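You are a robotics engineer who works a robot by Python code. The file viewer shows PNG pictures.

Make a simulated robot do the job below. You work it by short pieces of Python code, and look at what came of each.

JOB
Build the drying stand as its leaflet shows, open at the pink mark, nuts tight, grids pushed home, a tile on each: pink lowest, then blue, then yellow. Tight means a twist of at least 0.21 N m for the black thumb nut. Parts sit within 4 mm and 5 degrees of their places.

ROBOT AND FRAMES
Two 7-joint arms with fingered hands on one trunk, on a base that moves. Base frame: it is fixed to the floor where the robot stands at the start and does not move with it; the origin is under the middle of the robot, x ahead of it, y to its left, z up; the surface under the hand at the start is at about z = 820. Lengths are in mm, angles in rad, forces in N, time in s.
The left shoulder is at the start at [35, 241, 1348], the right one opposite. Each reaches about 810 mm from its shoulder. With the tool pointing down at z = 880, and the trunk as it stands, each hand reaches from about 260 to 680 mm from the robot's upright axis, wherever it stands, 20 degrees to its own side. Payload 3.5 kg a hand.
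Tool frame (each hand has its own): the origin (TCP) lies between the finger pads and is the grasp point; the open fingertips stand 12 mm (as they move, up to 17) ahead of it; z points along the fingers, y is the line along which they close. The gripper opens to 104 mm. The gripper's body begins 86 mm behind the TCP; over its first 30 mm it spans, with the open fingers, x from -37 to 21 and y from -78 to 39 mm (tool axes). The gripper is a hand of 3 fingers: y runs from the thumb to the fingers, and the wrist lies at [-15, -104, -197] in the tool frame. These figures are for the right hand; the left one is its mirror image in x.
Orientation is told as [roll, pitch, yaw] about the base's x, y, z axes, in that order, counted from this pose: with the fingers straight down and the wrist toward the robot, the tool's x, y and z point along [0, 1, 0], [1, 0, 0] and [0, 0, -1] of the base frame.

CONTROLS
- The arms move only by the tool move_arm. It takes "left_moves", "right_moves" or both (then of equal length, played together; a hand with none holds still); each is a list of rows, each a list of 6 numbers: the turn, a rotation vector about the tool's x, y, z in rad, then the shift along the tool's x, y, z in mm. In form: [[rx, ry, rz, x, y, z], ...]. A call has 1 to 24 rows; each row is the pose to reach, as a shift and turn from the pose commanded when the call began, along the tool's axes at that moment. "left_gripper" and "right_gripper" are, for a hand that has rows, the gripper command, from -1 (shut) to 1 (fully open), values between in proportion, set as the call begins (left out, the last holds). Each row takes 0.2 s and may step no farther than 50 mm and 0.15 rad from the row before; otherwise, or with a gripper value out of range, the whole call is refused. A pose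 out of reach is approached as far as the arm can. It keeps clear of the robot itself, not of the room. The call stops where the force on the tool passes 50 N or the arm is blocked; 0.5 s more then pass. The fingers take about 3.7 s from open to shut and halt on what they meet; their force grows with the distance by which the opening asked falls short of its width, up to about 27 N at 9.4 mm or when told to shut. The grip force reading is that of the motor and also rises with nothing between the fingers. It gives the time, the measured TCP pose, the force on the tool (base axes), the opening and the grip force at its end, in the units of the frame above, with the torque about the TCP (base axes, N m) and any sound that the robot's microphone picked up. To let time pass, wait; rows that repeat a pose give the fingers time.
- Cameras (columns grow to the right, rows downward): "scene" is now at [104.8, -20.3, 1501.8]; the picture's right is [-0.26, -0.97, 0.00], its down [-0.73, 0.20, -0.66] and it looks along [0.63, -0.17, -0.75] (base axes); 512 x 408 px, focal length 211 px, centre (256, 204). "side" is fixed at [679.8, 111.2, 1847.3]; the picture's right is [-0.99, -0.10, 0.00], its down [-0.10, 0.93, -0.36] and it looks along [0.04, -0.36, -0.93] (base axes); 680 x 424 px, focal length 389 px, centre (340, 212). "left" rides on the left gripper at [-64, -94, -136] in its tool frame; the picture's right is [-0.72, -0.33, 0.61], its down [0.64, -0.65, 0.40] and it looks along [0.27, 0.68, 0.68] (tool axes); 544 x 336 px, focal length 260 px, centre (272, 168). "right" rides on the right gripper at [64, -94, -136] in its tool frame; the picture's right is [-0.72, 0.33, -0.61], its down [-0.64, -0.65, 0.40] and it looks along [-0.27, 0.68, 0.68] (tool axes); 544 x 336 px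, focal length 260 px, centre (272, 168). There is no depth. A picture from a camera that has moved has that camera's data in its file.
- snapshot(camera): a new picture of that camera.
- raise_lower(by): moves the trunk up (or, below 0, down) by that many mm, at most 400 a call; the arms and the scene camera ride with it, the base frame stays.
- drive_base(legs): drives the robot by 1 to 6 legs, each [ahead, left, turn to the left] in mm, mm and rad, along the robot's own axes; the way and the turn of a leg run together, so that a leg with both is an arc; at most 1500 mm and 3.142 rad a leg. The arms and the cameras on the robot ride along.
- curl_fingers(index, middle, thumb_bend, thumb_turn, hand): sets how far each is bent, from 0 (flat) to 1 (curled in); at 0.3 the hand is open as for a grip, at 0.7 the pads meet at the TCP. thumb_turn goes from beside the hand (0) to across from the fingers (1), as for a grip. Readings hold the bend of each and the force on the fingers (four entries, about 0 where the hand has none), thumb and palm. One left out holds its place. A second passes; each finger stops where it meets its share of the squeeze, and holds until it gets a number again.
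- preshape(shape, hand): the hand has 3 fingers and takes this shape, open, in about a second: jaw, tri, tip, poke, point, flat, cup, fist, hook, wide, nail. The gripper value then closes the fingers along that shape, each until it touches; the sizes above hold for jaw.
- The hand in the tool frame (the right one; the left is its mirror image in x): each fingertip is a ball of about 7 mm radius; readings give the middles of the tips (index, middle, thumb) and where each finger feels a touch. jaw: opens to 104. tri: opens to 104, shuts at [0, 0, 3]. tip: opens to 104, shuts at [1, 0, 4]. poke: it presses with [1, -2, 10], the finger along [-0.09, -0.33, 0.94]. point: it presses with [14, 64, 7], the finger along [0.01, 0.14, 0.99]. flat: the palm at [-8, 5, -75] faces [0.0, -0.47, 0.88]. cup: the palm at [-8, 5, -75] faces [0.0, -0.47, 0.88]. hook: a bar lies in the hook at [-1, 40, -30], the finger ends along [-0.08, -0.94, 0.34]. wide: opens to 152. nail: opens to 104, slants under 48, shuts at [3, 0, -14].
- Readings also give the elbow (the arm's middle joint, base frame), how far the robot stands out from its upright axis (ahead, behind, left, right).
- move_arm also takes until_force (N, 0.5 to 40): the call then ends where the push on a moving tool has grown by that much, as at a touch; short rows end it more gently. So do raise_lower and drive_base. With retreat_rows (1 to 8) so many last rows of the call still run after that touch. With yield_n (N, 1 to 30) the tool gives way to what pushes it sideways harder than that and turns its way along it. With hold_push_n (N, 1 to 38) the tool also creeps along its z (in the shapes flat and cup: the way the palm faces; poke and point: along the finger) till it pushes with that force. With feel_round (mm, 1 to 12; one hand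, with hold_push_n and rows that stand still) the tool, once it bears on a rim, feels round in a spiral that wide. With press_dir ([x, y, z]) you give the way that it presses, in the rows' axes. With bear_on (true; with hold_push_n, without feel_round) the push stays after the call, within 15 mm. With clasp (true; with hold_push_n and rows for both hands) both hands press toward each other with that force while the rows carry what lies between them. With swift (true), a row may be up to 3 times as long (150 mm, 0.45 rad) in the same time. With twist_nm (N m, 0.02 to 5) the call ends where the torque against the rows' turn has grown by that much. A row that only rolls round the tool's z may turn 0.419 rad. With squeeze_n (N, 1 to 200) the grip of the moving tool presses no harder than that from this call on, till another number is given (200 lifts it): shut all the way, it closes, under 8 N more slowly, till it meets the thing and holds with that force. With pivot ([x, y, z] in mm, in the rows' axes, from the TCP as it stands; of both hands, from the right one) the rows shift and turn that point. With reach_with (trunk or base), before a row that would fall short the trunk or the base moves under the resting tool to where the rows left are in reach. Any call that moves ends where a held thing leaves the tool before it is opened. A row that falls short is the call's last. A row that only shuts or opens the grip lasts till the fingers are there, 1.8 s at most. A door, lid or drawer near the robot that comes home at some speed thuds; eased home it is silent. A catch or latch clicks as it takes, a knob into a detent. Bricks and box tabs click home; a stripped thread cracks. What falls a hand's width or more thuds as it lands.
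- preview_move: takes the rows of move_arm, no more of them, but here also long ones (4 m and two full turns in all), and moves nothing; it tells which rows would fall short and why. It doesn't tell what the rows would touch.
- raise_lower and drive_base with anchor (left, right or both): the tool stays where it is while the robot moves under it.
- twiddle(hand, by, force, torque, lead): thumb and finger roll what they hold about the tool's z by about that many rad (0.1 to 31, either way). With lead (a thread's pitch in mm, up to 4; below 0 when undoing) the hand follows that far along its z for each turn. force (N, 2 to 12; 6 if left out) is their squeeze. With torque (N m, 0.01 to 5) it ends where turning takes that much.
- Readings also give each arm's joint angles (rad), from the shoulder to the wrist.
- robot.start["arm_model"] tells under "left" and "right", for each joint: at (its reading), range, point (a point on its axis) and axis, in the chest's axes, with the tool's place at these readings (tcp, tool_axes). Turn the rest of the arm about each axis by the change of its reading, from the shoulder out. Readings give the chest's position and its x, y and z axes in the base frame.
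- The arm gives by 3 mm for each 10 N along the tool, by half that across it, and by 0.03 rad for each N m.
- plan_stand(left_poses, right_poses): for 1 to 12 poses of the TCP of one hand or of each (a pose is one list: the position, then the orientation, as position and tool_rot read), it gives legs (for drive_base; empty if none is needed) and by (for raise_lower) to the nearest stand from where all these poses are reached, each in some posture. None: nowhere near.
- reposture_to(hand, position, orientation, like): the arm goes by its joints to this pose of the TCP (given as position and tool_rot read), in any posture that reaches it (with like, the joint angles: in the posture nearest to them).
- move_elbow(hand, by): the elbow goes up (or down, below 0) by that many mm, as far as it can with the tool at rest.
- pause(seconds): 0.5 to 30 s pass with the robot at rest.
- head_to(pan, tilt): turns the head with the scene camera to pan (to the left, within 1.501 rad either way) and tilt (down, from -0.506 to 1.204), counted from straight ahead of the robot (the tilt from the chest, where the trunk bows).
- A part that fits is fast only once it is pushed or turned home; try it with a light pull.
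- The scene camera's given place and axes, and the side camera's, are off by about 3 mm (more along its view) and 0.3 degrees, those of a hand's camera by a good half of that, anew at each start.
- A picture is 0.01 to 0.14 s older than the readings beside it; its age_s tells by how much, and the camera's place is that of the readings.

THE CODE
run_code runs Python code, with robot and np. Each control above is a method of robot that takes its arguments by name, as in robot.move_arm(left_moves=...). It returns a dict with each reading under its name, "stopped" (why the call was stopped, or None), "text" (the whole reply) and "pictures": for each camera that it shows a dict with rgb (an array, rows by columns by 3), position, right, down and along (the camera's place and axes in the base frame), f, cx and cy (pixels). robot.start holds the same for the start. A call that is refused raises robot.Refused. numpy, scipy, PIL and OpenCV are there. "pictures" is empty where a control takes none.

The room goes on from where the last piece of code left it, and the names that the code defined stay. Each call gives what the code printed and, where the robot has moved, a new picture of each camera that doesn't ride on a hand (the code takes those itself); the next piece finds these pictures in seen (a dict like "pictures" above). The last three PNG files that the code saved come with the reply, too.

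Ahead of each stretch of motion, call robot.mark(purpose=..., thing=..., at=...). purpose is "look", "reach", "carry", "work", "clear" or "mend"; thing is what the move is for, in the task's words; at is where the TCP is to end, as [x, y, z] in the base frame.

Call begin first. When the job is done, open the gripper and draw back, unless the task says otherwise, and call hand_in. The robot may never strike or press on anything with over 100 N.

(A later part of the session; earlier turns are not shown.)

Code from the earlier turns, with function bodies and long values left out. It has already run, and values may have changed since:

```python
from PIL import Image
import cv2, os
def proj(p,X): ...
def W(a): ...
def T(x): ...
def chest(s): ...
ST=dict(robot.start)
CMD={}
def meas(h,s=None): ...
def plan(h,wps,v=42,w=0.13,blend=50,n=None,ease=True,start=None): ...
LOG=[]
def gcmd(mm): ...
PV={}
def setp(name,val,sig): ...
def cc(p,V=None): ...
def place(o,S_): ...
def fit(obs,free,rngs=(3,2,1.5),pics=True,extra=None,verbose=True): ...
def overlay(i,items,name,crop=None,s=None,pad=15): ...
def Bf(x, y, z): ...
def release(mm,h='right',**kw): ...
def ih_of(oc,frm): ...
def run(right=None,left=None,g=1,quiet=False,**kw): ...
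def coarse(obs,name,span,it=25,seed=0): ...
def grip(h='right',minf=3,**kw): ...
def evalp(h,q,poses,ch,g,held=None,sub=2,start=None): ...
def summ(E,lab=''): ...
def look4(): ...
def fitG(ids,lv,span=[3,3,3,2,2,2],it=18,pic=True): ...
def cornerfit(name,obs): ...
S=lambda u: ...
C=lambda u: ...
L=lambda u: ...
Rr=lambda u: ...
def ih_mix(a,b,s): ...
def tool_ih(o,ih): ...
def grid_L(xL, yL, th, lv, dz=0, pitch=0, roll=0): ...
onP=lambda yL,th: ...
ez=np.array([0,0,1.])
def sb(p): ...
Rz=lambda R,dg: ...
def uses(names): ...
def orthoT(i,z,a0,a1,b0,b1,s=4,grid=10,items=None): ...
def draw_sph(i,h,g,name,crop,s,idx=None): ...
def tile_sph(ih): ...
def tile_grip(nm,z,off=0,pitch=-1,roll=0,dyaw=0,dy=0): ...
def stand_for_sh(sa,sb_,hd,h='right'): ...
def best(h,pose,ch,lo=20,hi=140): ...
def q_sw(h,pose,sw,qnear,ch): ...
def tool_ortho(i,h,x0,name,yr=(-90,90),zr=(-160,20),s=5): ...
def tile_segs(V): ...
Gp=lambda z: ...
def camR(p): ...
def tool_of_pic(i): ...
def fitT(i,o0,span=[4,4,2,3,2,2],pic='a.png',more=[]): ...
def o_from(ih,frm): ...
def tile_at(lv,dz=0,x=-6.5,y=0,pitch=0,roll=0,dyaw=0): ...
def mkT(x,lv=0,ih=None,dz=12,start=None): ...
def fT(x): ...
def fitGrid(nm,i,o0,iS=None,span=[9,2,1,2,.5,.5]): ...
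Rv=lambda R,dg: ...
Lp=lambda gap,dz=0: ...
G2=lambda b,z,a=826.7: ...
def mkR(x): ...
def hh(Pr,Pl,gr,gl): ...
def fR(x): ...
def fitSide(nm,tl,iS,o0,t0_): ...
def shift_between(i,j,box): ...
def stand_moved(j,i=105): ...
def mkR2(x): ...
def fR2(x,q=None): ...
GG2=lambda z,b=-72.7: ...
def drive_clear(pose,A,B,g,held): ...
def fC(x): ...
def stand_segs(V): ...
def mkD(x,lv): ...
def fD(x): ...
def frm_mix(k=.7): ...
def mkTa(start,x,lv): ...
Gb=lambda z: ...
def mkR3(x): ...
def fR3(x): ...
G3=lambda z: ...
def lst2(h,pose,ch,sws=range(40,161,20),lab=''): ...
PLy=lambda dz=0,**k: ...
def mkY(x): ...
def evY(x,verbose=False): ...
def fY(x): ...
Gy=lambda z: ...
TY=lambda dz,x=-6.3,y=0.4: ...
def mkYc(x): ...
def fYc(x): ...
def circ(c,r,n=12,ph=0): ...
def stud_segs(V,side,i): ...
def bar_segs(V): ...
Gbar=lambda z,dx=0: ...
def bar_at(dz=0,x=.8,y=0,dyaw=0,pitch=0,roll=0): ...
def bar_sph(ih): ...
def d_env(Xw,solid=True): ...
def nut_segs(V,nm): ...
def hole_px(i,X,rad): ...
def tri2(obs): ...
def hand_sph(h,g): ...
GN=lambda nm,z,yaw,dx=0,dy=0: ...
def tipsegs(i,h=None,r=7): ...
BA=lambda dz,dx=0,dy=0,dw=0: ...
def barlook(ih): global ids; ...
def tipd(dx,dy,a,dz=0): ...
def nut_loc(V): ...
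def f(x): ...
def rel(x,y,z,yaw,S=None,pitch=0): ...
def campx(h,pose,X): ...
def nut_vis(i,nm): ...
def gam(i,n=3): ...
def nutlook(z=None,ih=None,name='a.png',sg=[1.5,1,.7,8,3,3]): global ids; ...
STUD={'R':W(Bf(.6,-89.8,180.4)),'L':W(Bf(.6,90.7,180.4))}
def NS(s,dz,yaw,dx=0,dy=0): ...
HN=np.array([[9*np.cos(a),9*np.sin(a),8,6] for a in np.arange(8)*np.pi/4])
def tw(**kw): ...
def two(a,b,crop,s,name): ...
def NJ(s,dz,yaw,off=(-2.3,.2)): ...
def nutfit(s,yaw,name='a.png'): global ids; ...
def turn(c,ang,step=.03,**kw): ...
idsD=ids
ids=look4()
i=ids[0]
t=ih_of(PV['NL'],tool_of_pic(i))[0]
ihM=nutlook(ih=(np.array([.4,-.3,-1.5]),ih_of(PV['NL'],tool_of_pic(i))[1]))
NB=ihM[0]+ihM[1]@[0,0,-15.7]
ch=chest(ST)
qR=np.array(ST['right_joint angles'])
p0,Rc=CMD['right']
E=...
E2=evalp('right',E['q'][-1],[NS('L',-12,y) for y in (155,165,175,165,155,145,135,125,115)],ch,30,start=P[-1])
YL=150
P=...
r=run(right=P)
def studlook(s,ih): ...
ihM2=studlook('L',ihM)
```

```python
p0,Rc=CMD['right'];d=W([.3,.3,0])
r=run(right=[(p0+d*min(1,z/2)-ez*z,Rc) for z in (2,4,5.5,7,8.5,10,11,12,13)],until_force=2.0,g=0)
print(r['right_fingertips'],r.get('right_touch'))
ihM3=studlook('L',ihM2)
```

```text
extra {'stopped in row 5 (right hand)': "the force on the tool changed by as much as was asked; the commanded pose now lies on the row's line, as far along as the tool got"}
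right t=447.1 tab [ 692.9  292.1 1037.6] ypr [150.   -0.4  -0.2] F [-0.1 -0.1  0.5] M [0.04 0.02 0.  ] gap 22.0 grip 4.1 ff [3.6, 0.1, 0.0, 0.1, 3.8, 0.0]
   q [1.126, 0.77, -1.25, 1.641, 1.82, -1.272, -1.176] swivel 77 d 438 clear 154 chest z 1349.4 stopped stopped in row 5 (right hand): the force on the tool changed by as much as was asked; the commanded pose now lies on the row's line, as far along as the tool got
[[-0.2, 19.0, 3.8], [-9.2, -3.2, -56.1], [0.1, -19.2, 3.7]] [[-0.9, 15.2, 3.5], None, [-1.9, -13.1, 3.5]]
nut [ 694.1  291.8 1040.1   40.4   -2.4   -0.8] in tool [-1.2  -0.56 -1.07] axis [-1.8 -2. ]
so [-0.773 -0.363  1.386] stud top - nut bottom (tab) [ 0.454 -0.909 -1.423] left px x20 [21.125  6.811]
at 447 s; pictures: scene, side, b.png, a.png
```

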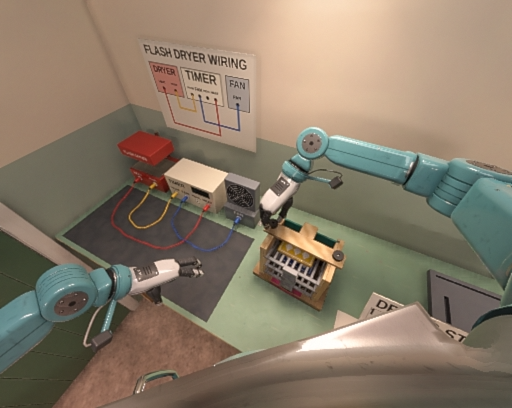

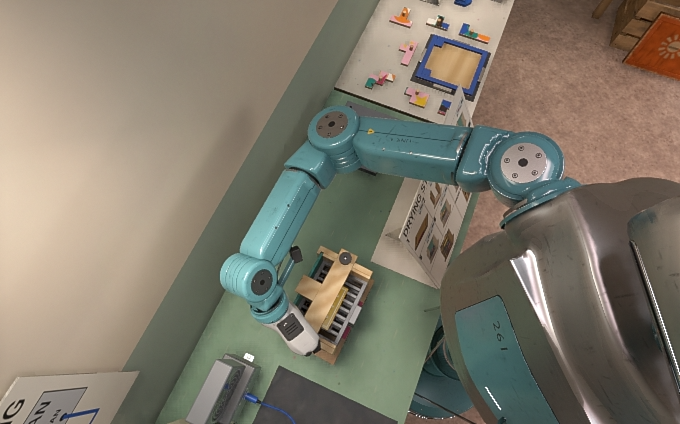

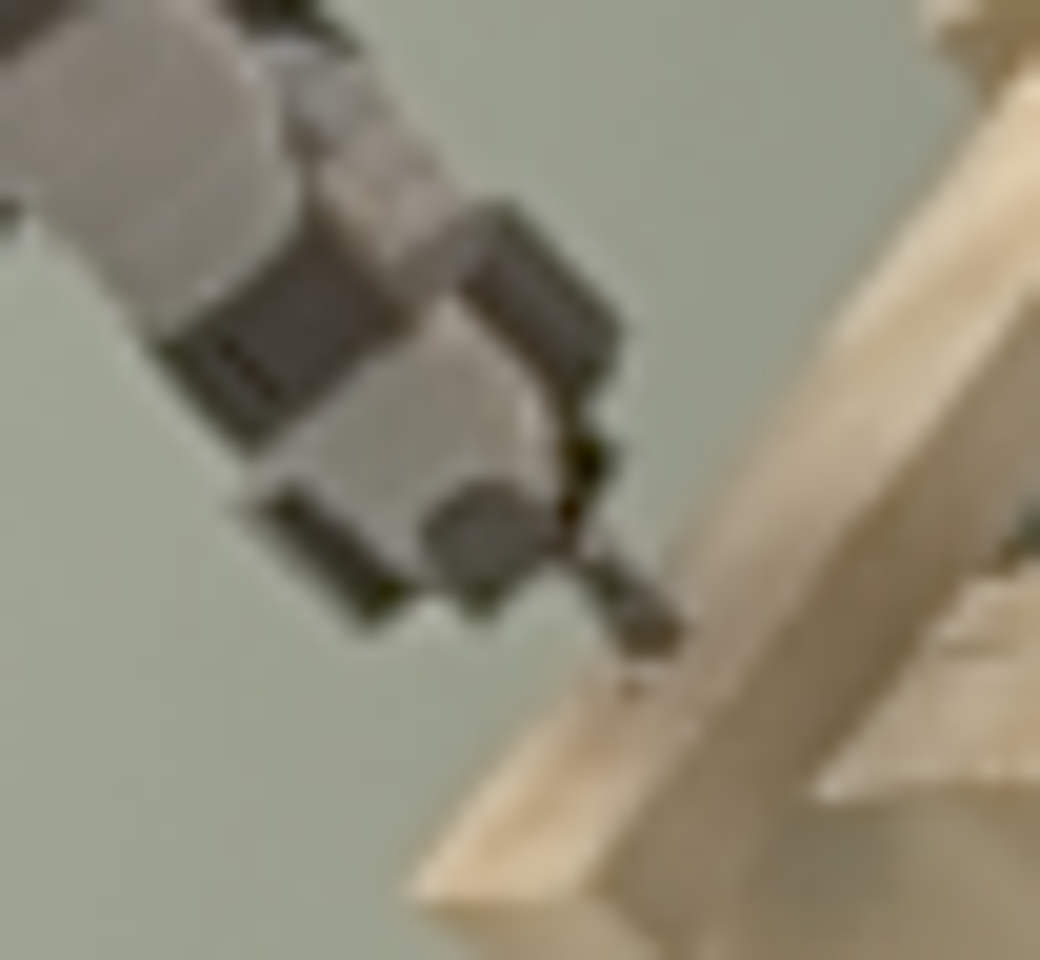

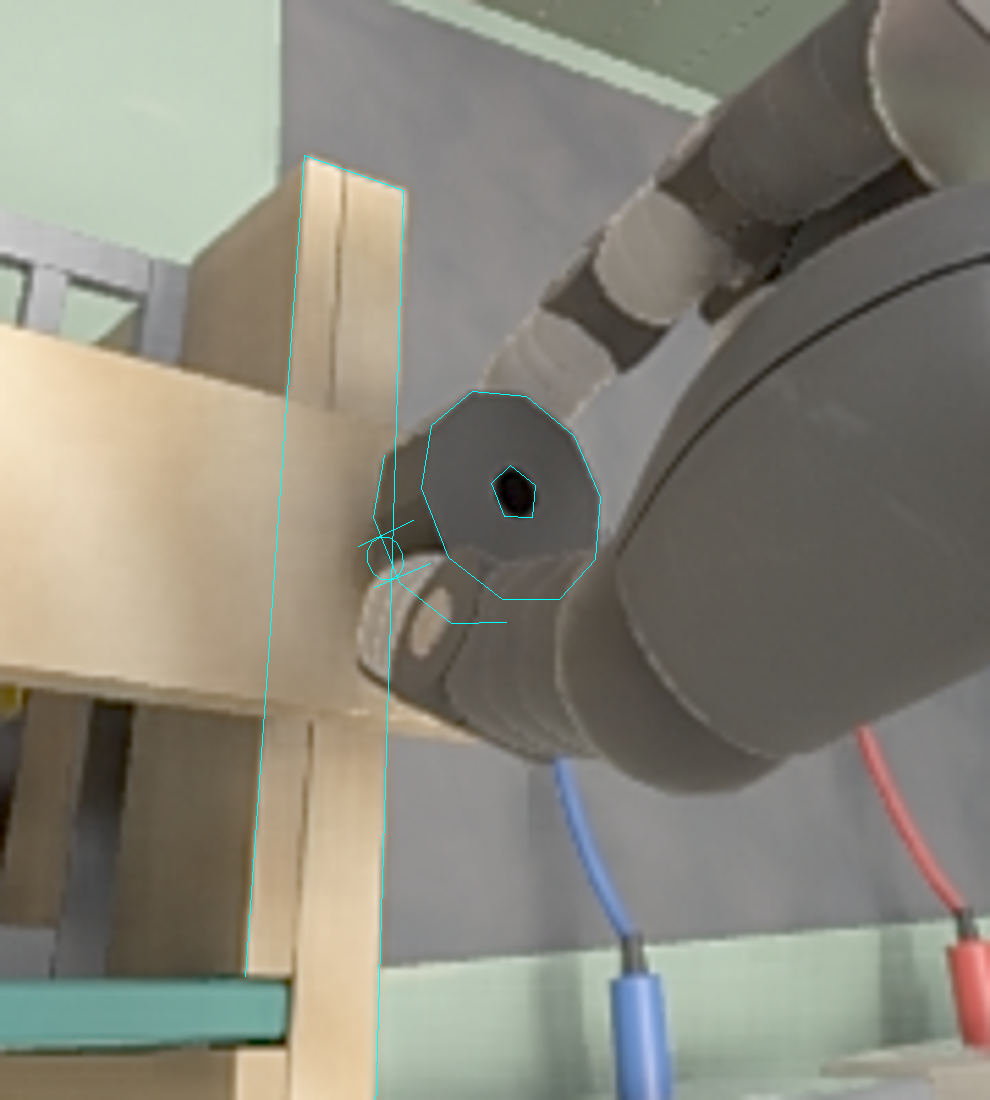

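```python
k=idsD[0];so_now=PV['so'].copy()
setp('so',[0,0,0],[2,2,.5]);m=np.zeros((336,544),np.uint8);q=cc(LOG[k])
cv2.fillPoly(m,[proj(q,place(PV['bf'],[[-25,120,0],[-25,0,0],[27,0,0],[27,120,0]])).astype(np.int32)],1)
cv2.fillPoly(m,[(np.array([(495,800),(560,700),(1100,300),(1100,920),(495,920)])/4.074+[80,110]).astype(np.int32)],1);LOG[k]['mask']=m
fit([(k,'sLo',[0,1,2,3])],['so'],rngs=(3,2,1.5,1),pics=False);LOG[k]['mask']=None
c=W(PV['sLf'][:3]+PV['so'])+20*ez;u=proj(q,c).astype(int)
overlay(k,[stud_segs(PV,'L',k)[:2]+W(PV['so']),np.array(circ(c,2.1)),np.array(circ(c-12*ez,3)),np.array([[c,c+W([3,0,0])]])],'a.png',crop=(u[0]-18,u[1]-12,u[0]+12,u[1]+18),s=30)
j=ids[1];ql=cc(LOG[j]);c=STUD['L'];print('down',(proj(ql,c-ez)-proj(ql,c))*20,'+b',(proj(ql,c+W([0,1,0]))-proj(ql,c))*20,'+a',(proj(ql,c+W([1,0,0]))-proj(ql,c))*20)
u=proj(cc(LOG[idsD[1]]),c).astype(int);Image.fromarray(LOG[idsD[1]]['rgb']).crop((u[0]-28,u[1]-26,u[0]+24,u[1]+22)).resize((1040,960),Image.BICUBIC).save('b.png')
print('meas-cmd',T(meas('right')[0]-CMD['right'][0]))
```

```text
so [-1.25, -0.93, 0.57] +-[0.15, 0.22, 0.35]
rms [(394, 'sLo', 0.26)]
down [11.075 11.191] +b [-8.342 11.331] +a [-5.28   2.242]
meas-cmd [0. 0. 0.]
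at 447 s; pictures: a.png, b.png
```

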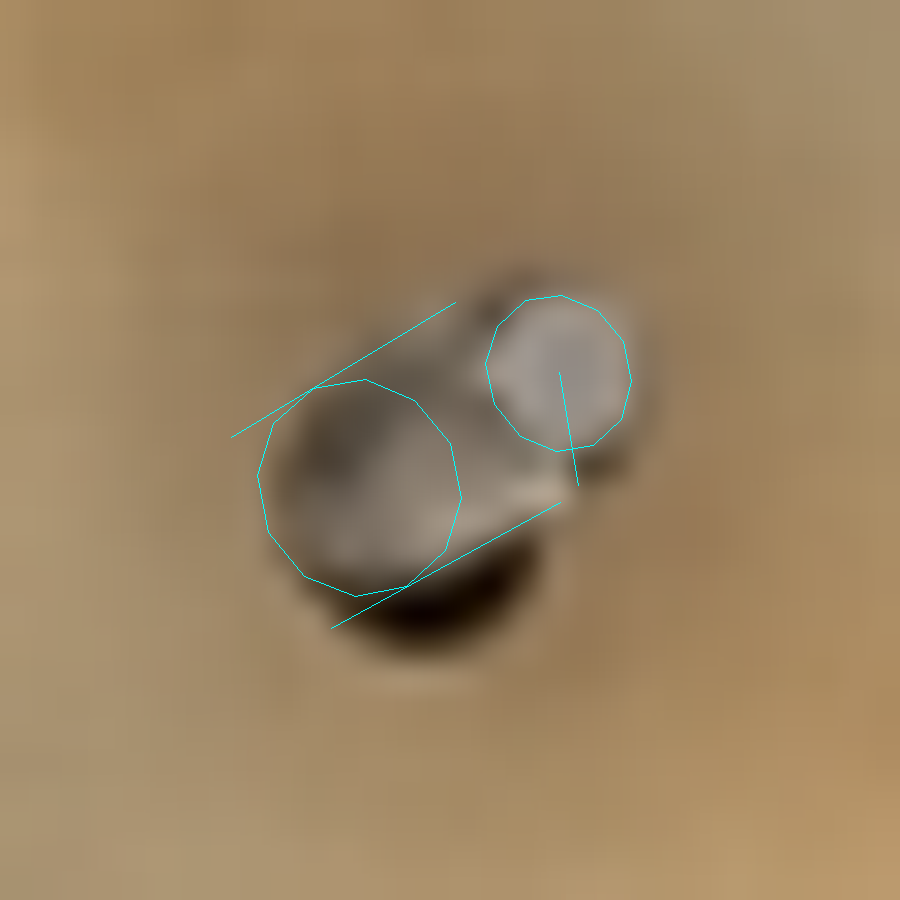

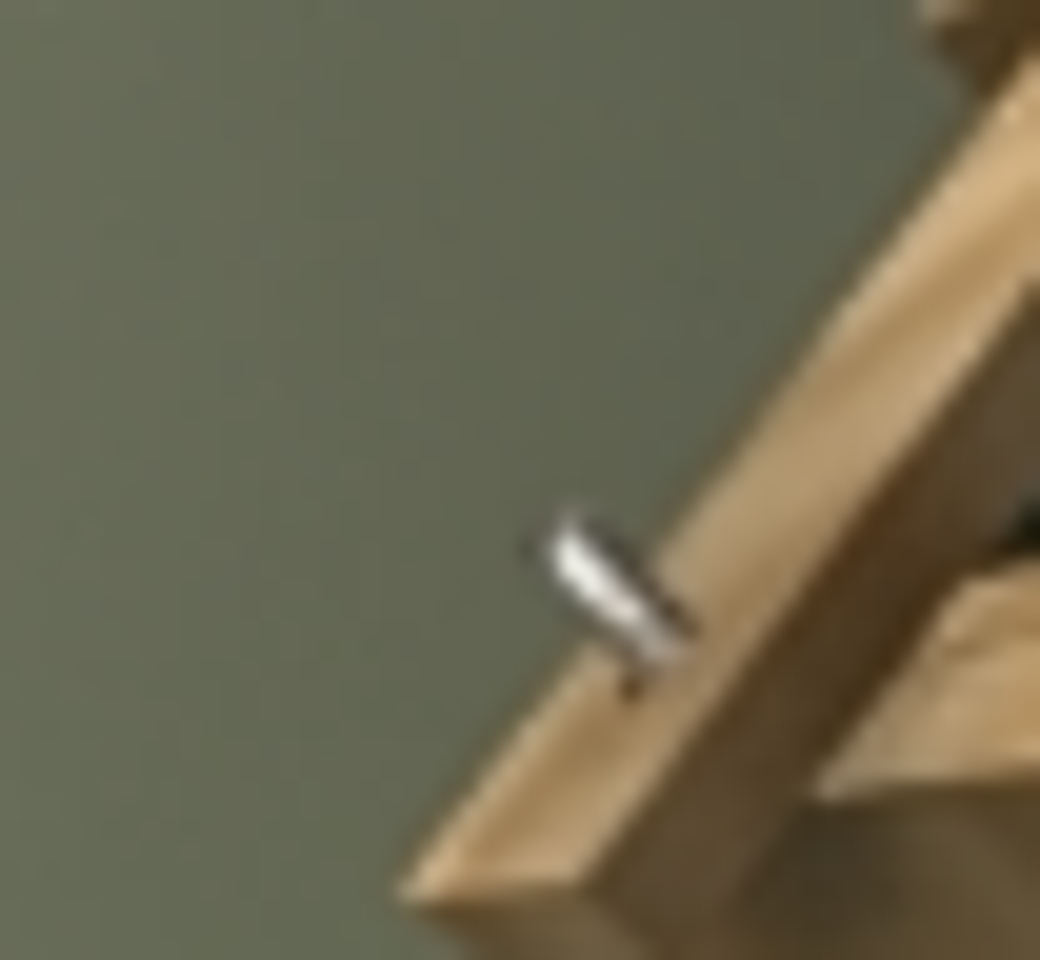

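```python
p0,Rc=CMD['right'];d=W([.5,-.95,0])
r=run(right=[(p0+d,Rc)]+[(p0+d-ez*z,Rc) for z in (.7,1.8,3,4.5,6,7,8,9)],until_force=2.5,g=0)
print(r['right_fingertips'],r.get('right_touch'))
ihM3=studlook('L',ihM2)
```

```text
extra {'stopped in row 9 (right hand)': "the force on the tool changed by as much as was asked; the commanded pose now lies on the row's line, as far along as the tool got"}
right t=449.6 tab [ 693.4  290.3 1030.4] ypr [150.   -0.4  -0.2] F [ 0.4 -0.4  0.5] M [-0.01 -0.03 -0.02] gap 24.8 grip 4.7 ff [4.1, 0.0, 0.0, 0.0, 4.7, 0.0]
   q [1.11, 0.768, -1.251, 1.63, 1.813, -1.265, -1.192] swivel 77 d 440 clear 151 chest z 1349.4 stopped stopped in row 9 (right hand): the force on the tool changed by as much as was asked; the commanded pose now lies on the row's line, as far along as the tool got
[[-0.2, 19.0, 3.8], [-9.2, -3.2, -56.1], [0.1, -19.2, 3.7]] [[-0.8, 13.3, 2.6], None, [-2.5, -13.6, 3.0]]
nut [ 696.   292.7 1031.3   43.3   -1.9   -0.9] in tool [-2.01 -0.77 -1.43] axis [-1.4 -1.9]
so [-0.152  0.978  0.337] stud top - nut bottom (tab) [-0.732 -0.342  6.308] left px x20 [-62.712 -75.418]
at 450 s; pictures: scene, side, b.png, a.png
```

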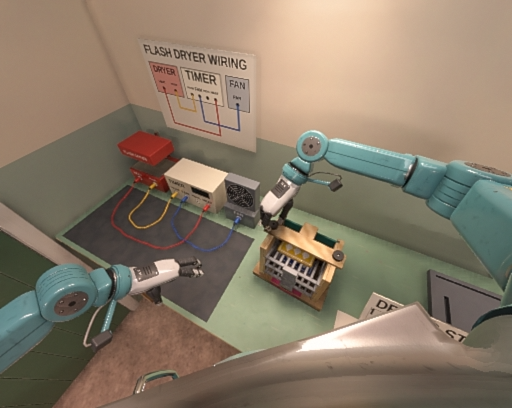

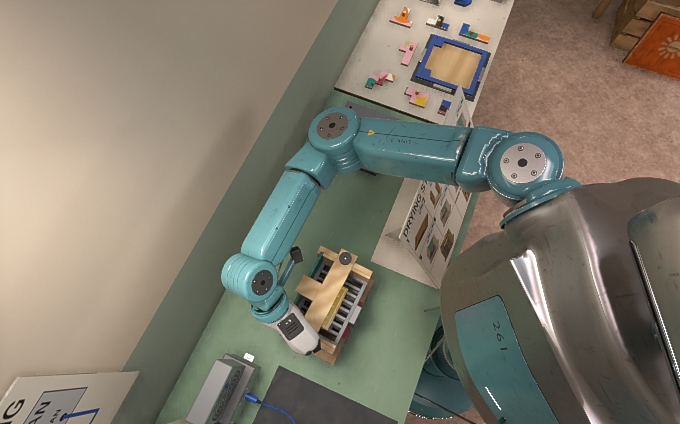

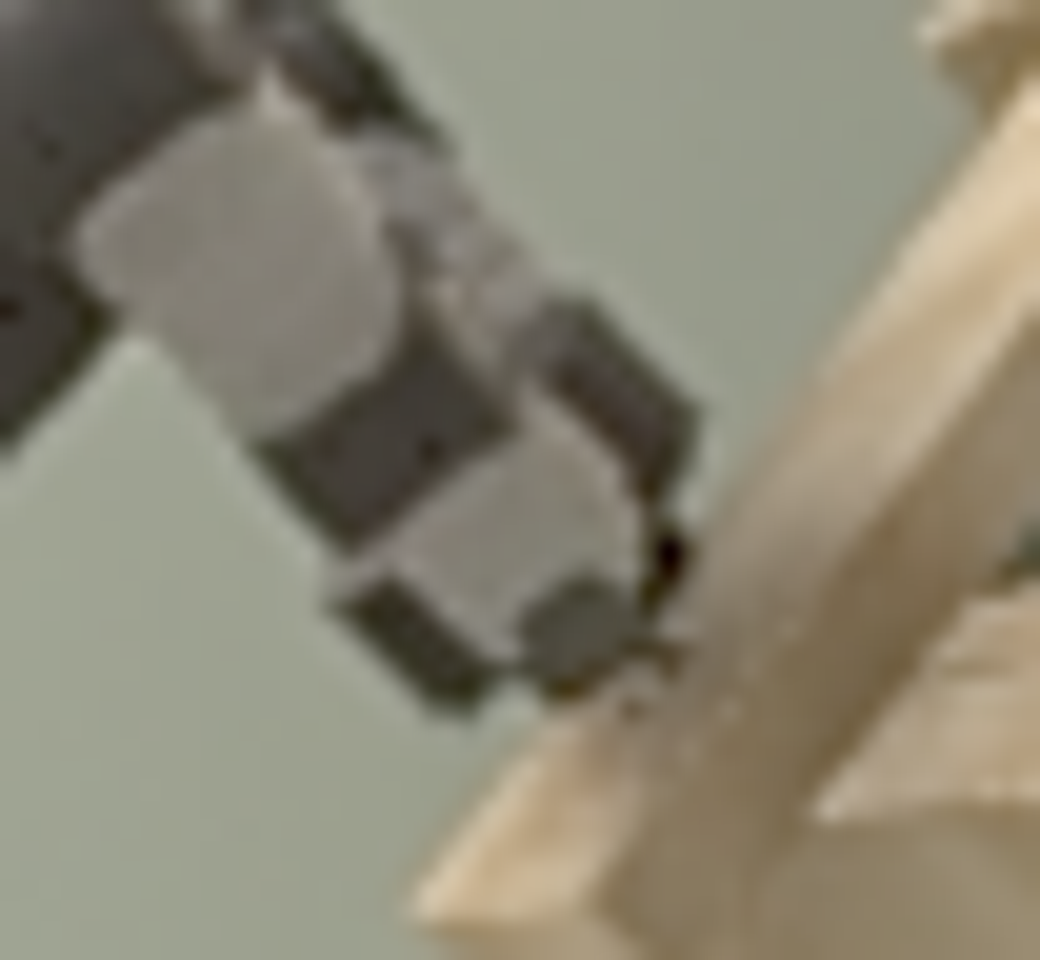

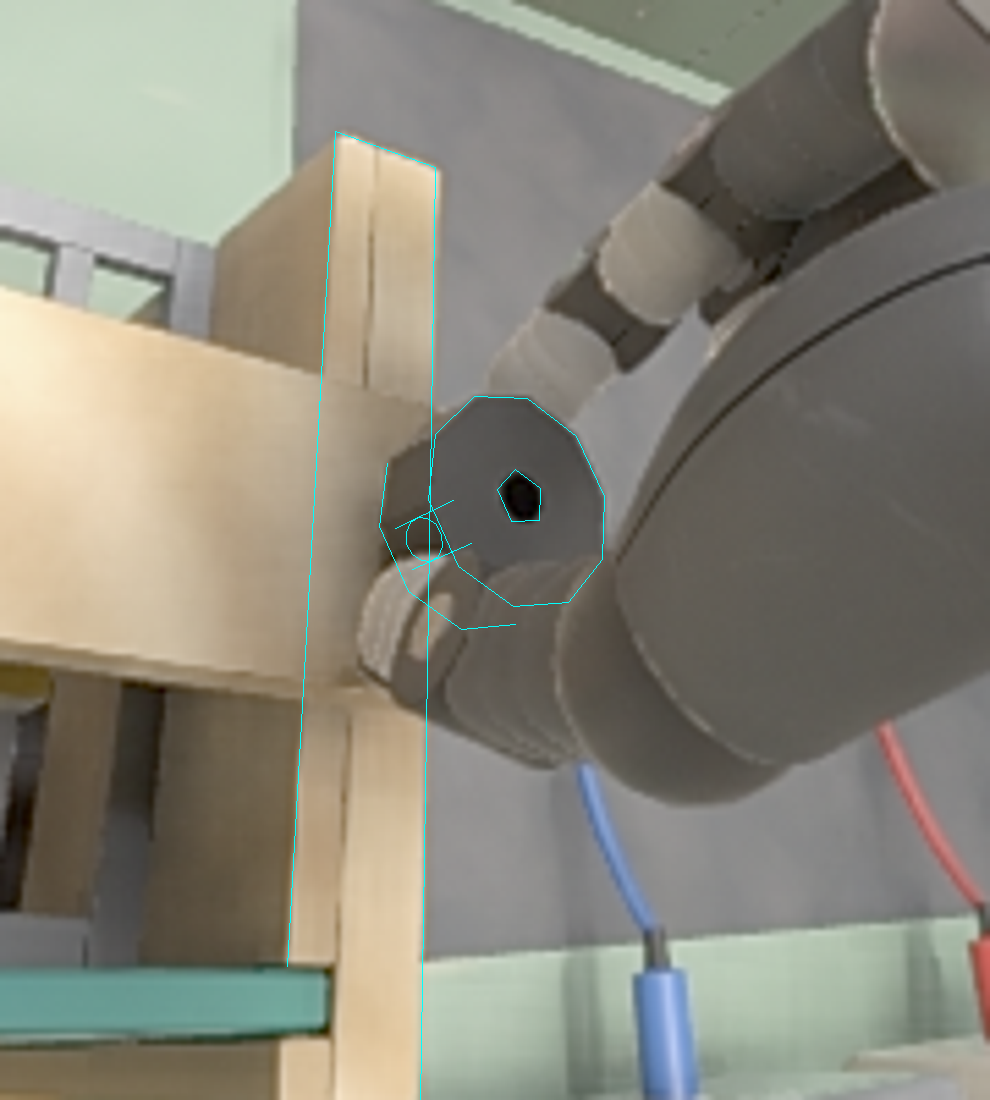

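```python
robot.mark(purpose='work',thing='black thumb nut',at=[round(float(x)) for x in NS('L',-12,YL)[0]])
sPre=ids[3];lPre=ids[1]
r=release(32,'right');p0,Rc=CMD['right']
run(right=[(p0+Rc@[-1.2,-.3,0],Rc),(p0+Rc@[-1.9,-.5,0],Rc)],g=0)
ihM3=studlook('L',(np.array([.1,-.3,-1.3]),ihM3[1]))
if np.linalg.norm(ihM3[0][:2]-[.3,-.3])<1.2:
    r=tw(by=9.4,force=5,lead=1.25)
    ihM3=studlook('L',ihM3);two(sPre,ids[3],(270,235,390,370),6,'c.png')
```

```text
right t=450.9 tab [ 693.3  290.3 1030.4] ypr [150.   -0.4  -0.2] F [ 0.3 -1.   0. ] M [ 0.02 -0.02 -0.02] gap 31.8 grip 0.1 ff [0.1, 0.1, 0.0, 0.0, 0.1, 0.0]
   q [1.11, 0.768, -1.251, 1.63, 1.813, -1.265, -1.192] swivel 77 d 440 clear 151 chest z 1349.4 stopped None
right t=451.6 tab [ 694.3  292.1 1029.8] ypr [150.   -0.4  -0.2] F [-0.5 -0.1  0.6] M [-0.02  0.    0.03] gap 32.1 grip 0.2 ff [0.0, 0.0, 0.1, 0.0, 0.0, 0.0]
   q [1.11, 0.763, -1.25, 1.621, 1.813, -1.267, -1.196] swivel 77 d 442 clear 151 chest z 1349.4 stopped None
nut [ 694.5  290.5 1030.5   43.5   -1.    -0.4] in tool [-0.37 -0.77 -1.28] axis [-0.7 -1.2]
so [-1.535 -1.364 -0.219] stud top - nut bottom (tab) [-0.33  -0.4    6.581] left px x20 [-67.116 -78.593]
  extra {'fingers rolled': 9.39, 'strokes': 16}
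time: 485.8
right_position: [750.2, 70.4, 1027.4]
right_tool_rot: [-0.003, -0.006, 2.317]
right_contact_force: [-0.1, -0.7, -0.3]
right_mean force: [0.19, -0.13, 0.06]
right_torque: [-0.01, 0.03, 0.0]
right_finger_gap: 29.1
right_grasp_force: 0.1
right_shape: tip
right_bend: [0.59, 0.95, 0.63, 1.0]
right_finger forces: [0.0, 0.0, 0.0, 0.1, 0.0, 0.0]
right_fingertips: [[8.9, 21.8, 3.6], [-8.0, -2.6, -49.4], [-8.7, -21.0, 3.3]]
right_joint angles: [1.108, 0.761, -1.251, 1.618, 1.812, -1.265, -1.199]
right_elbow: [711.0, -250.3, 1244.1]
fingers rolled: 9.39
strokes: 16
right t=485.8 tab [ 694.4  291.2 1027.9] ypr [150.   -0.4  -0.2] F [ 0.1 -0.7 -0.3] M [-0.02  0.03  0.  ] gap 29.1 grip 0.1 ff [0.0, 0.0, 0.0, 0.1, 0.0, 0.0]
   q [1.108, 0.761, -1.251, 1.618, 1.812, -1.265, -1.199] swivel 77 d 442 clear 150 chest z 1349.4 stopped None
nut [ 696.3  291.5 1028.    37.7   -0.7    0.1] in tool [ 0.25 -1.15 -1.32] axis [-0.5 -0.5]
so [ 0.03  -0.09  -1.106] stud top - nut bottom (tab) [-0.49  -0.149  8.251] left px x20 [-86.134 -93.671]
at 486 s; pictures: scene, side, b.png, a.png, c.png
```

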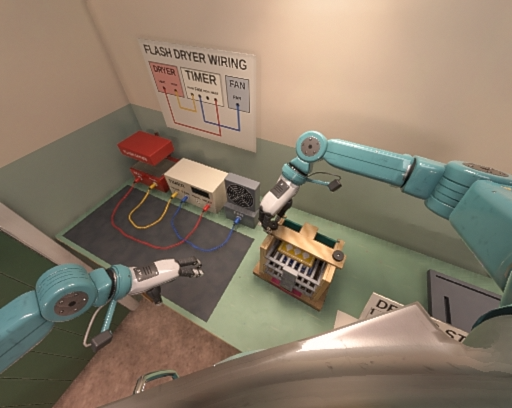

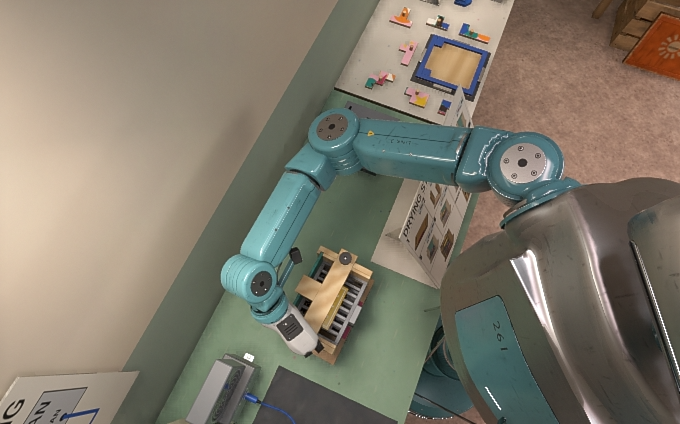

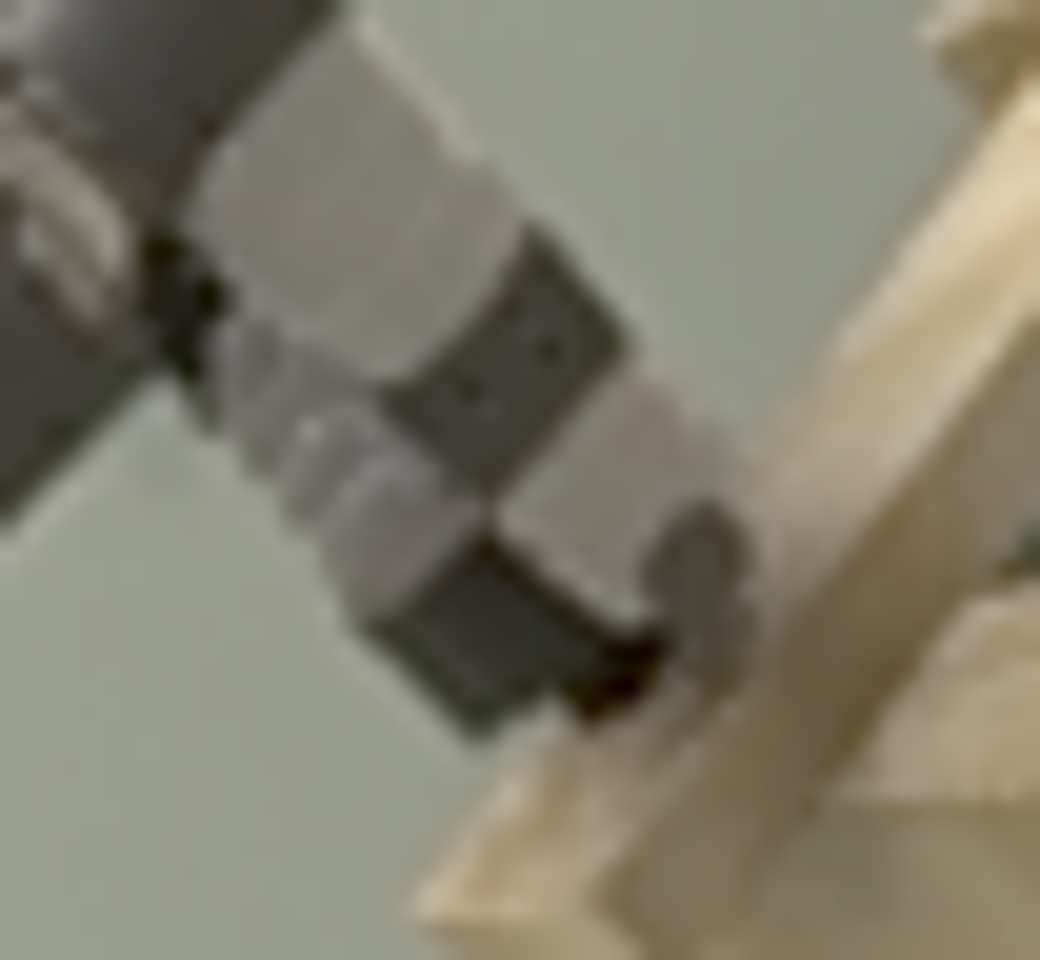

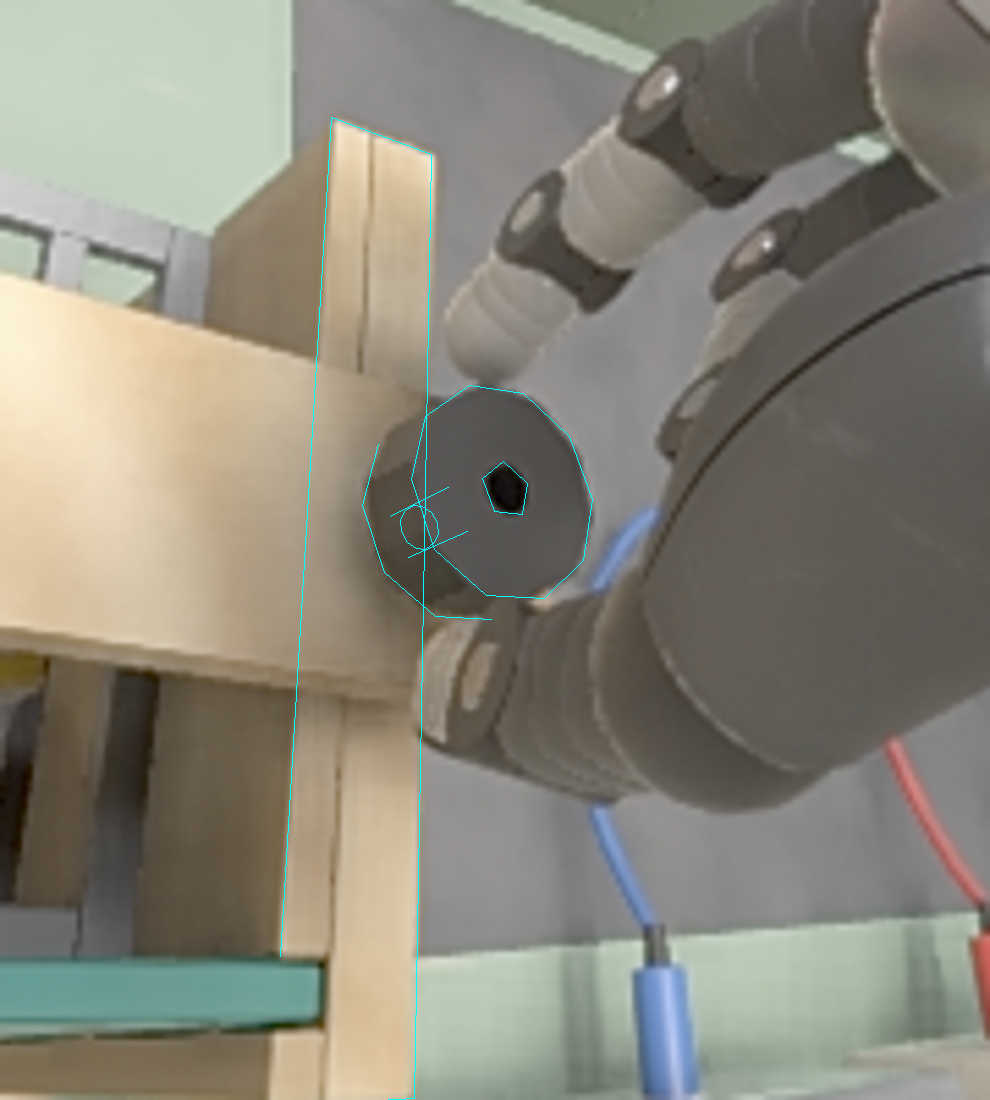

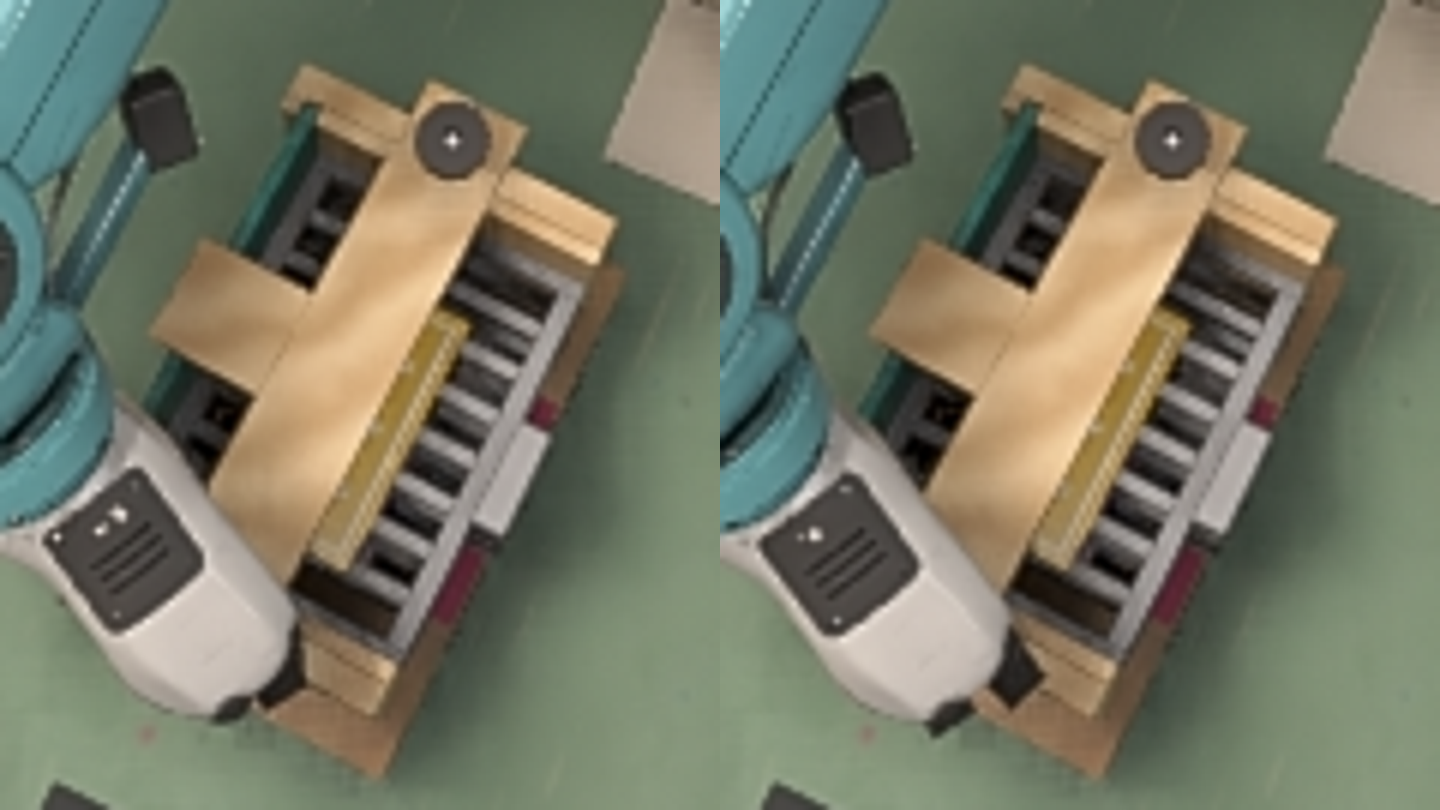

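```python
r=tw(by=25,force=5,lead=1.2)
ihM3=studlook('L',ihM3)
if not r['stopped'] and np.linalg.norm(ihM3[0]-[.3,-.3,-1.4])<2.2:
    r=tw(by=9,force=5,lead=1.0)
    ihM3=studlook('L',ihM3)
two(sPre,ids[3],(270,235,390,370),6,'c.png')
```

```text
extra {'fingers rolled': 9.076, 'strokes': 13}
time: 514.1
right_position: [750.5, 70.6, 1026.3]
right_tool_rot: [-0.003, -0.006, 2.317]
right_contact_force: [1.2, 0.4, -0.2]
right_mean force: [0.56, 0.14, 0.14]
right_torque: [0.01, -0.03, 0.03]
right_finger_gap: 33.4
right_grasp_force: 0.1
right_shape: tip
right_bend: [0.56, 0.94, 0.56, 1.0]
right_finger forces: [0.0, 0.1, 0.1, 0.0, 0.0, 0.0]
right_fingertips: [[0.7, 23.9, 4.0], [-9.3, -4.2, -49.0], [1.0, -24.2, 2.9]]
right_joint angles: [1.105, 0.761, -1.251, 1.616, 1.81, -1.264, -1.201]
right_elbow: [716.0, -246.5, 1243.0]
fingers rolled: 9.076
strokes: 13
stopped: it turns too hard, or the strokes slip, at about 0.20 N m
right t=514.1 tab [ 694.7  291.1 1026.6] ypr [150.   -0.4  -0.2] F [ 1.   0.7 -0.2] M [ 0.02 -0.03  0.03] gap 33.4 grip 0.1 ff [0.0, 0.1, 0.1, 0.0, 0.0, 0.0]
   q [1.105, 0.761, -1.251, 1.616, 1.81, -1.264, -1.201] swivel 77 d 443 clear 150 chest z 1349.4 stopped it turns too hard, or the strokes slip, at about 0.20 N m
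nut [ 696.2  291.6 1028.7   26.4   -0.3    0.2] in tool [ 0.81 -0.87 -1.11] axis [-0.2 -0.4]
so [-0.167  0.382  1.119] stud top - nut bottom (tab) [-0.445  0.212  9.74 ] left px x20 [-106.178 -106.443]
at 514 s; pictures: scene, side, b.png, a.png, c.png
```

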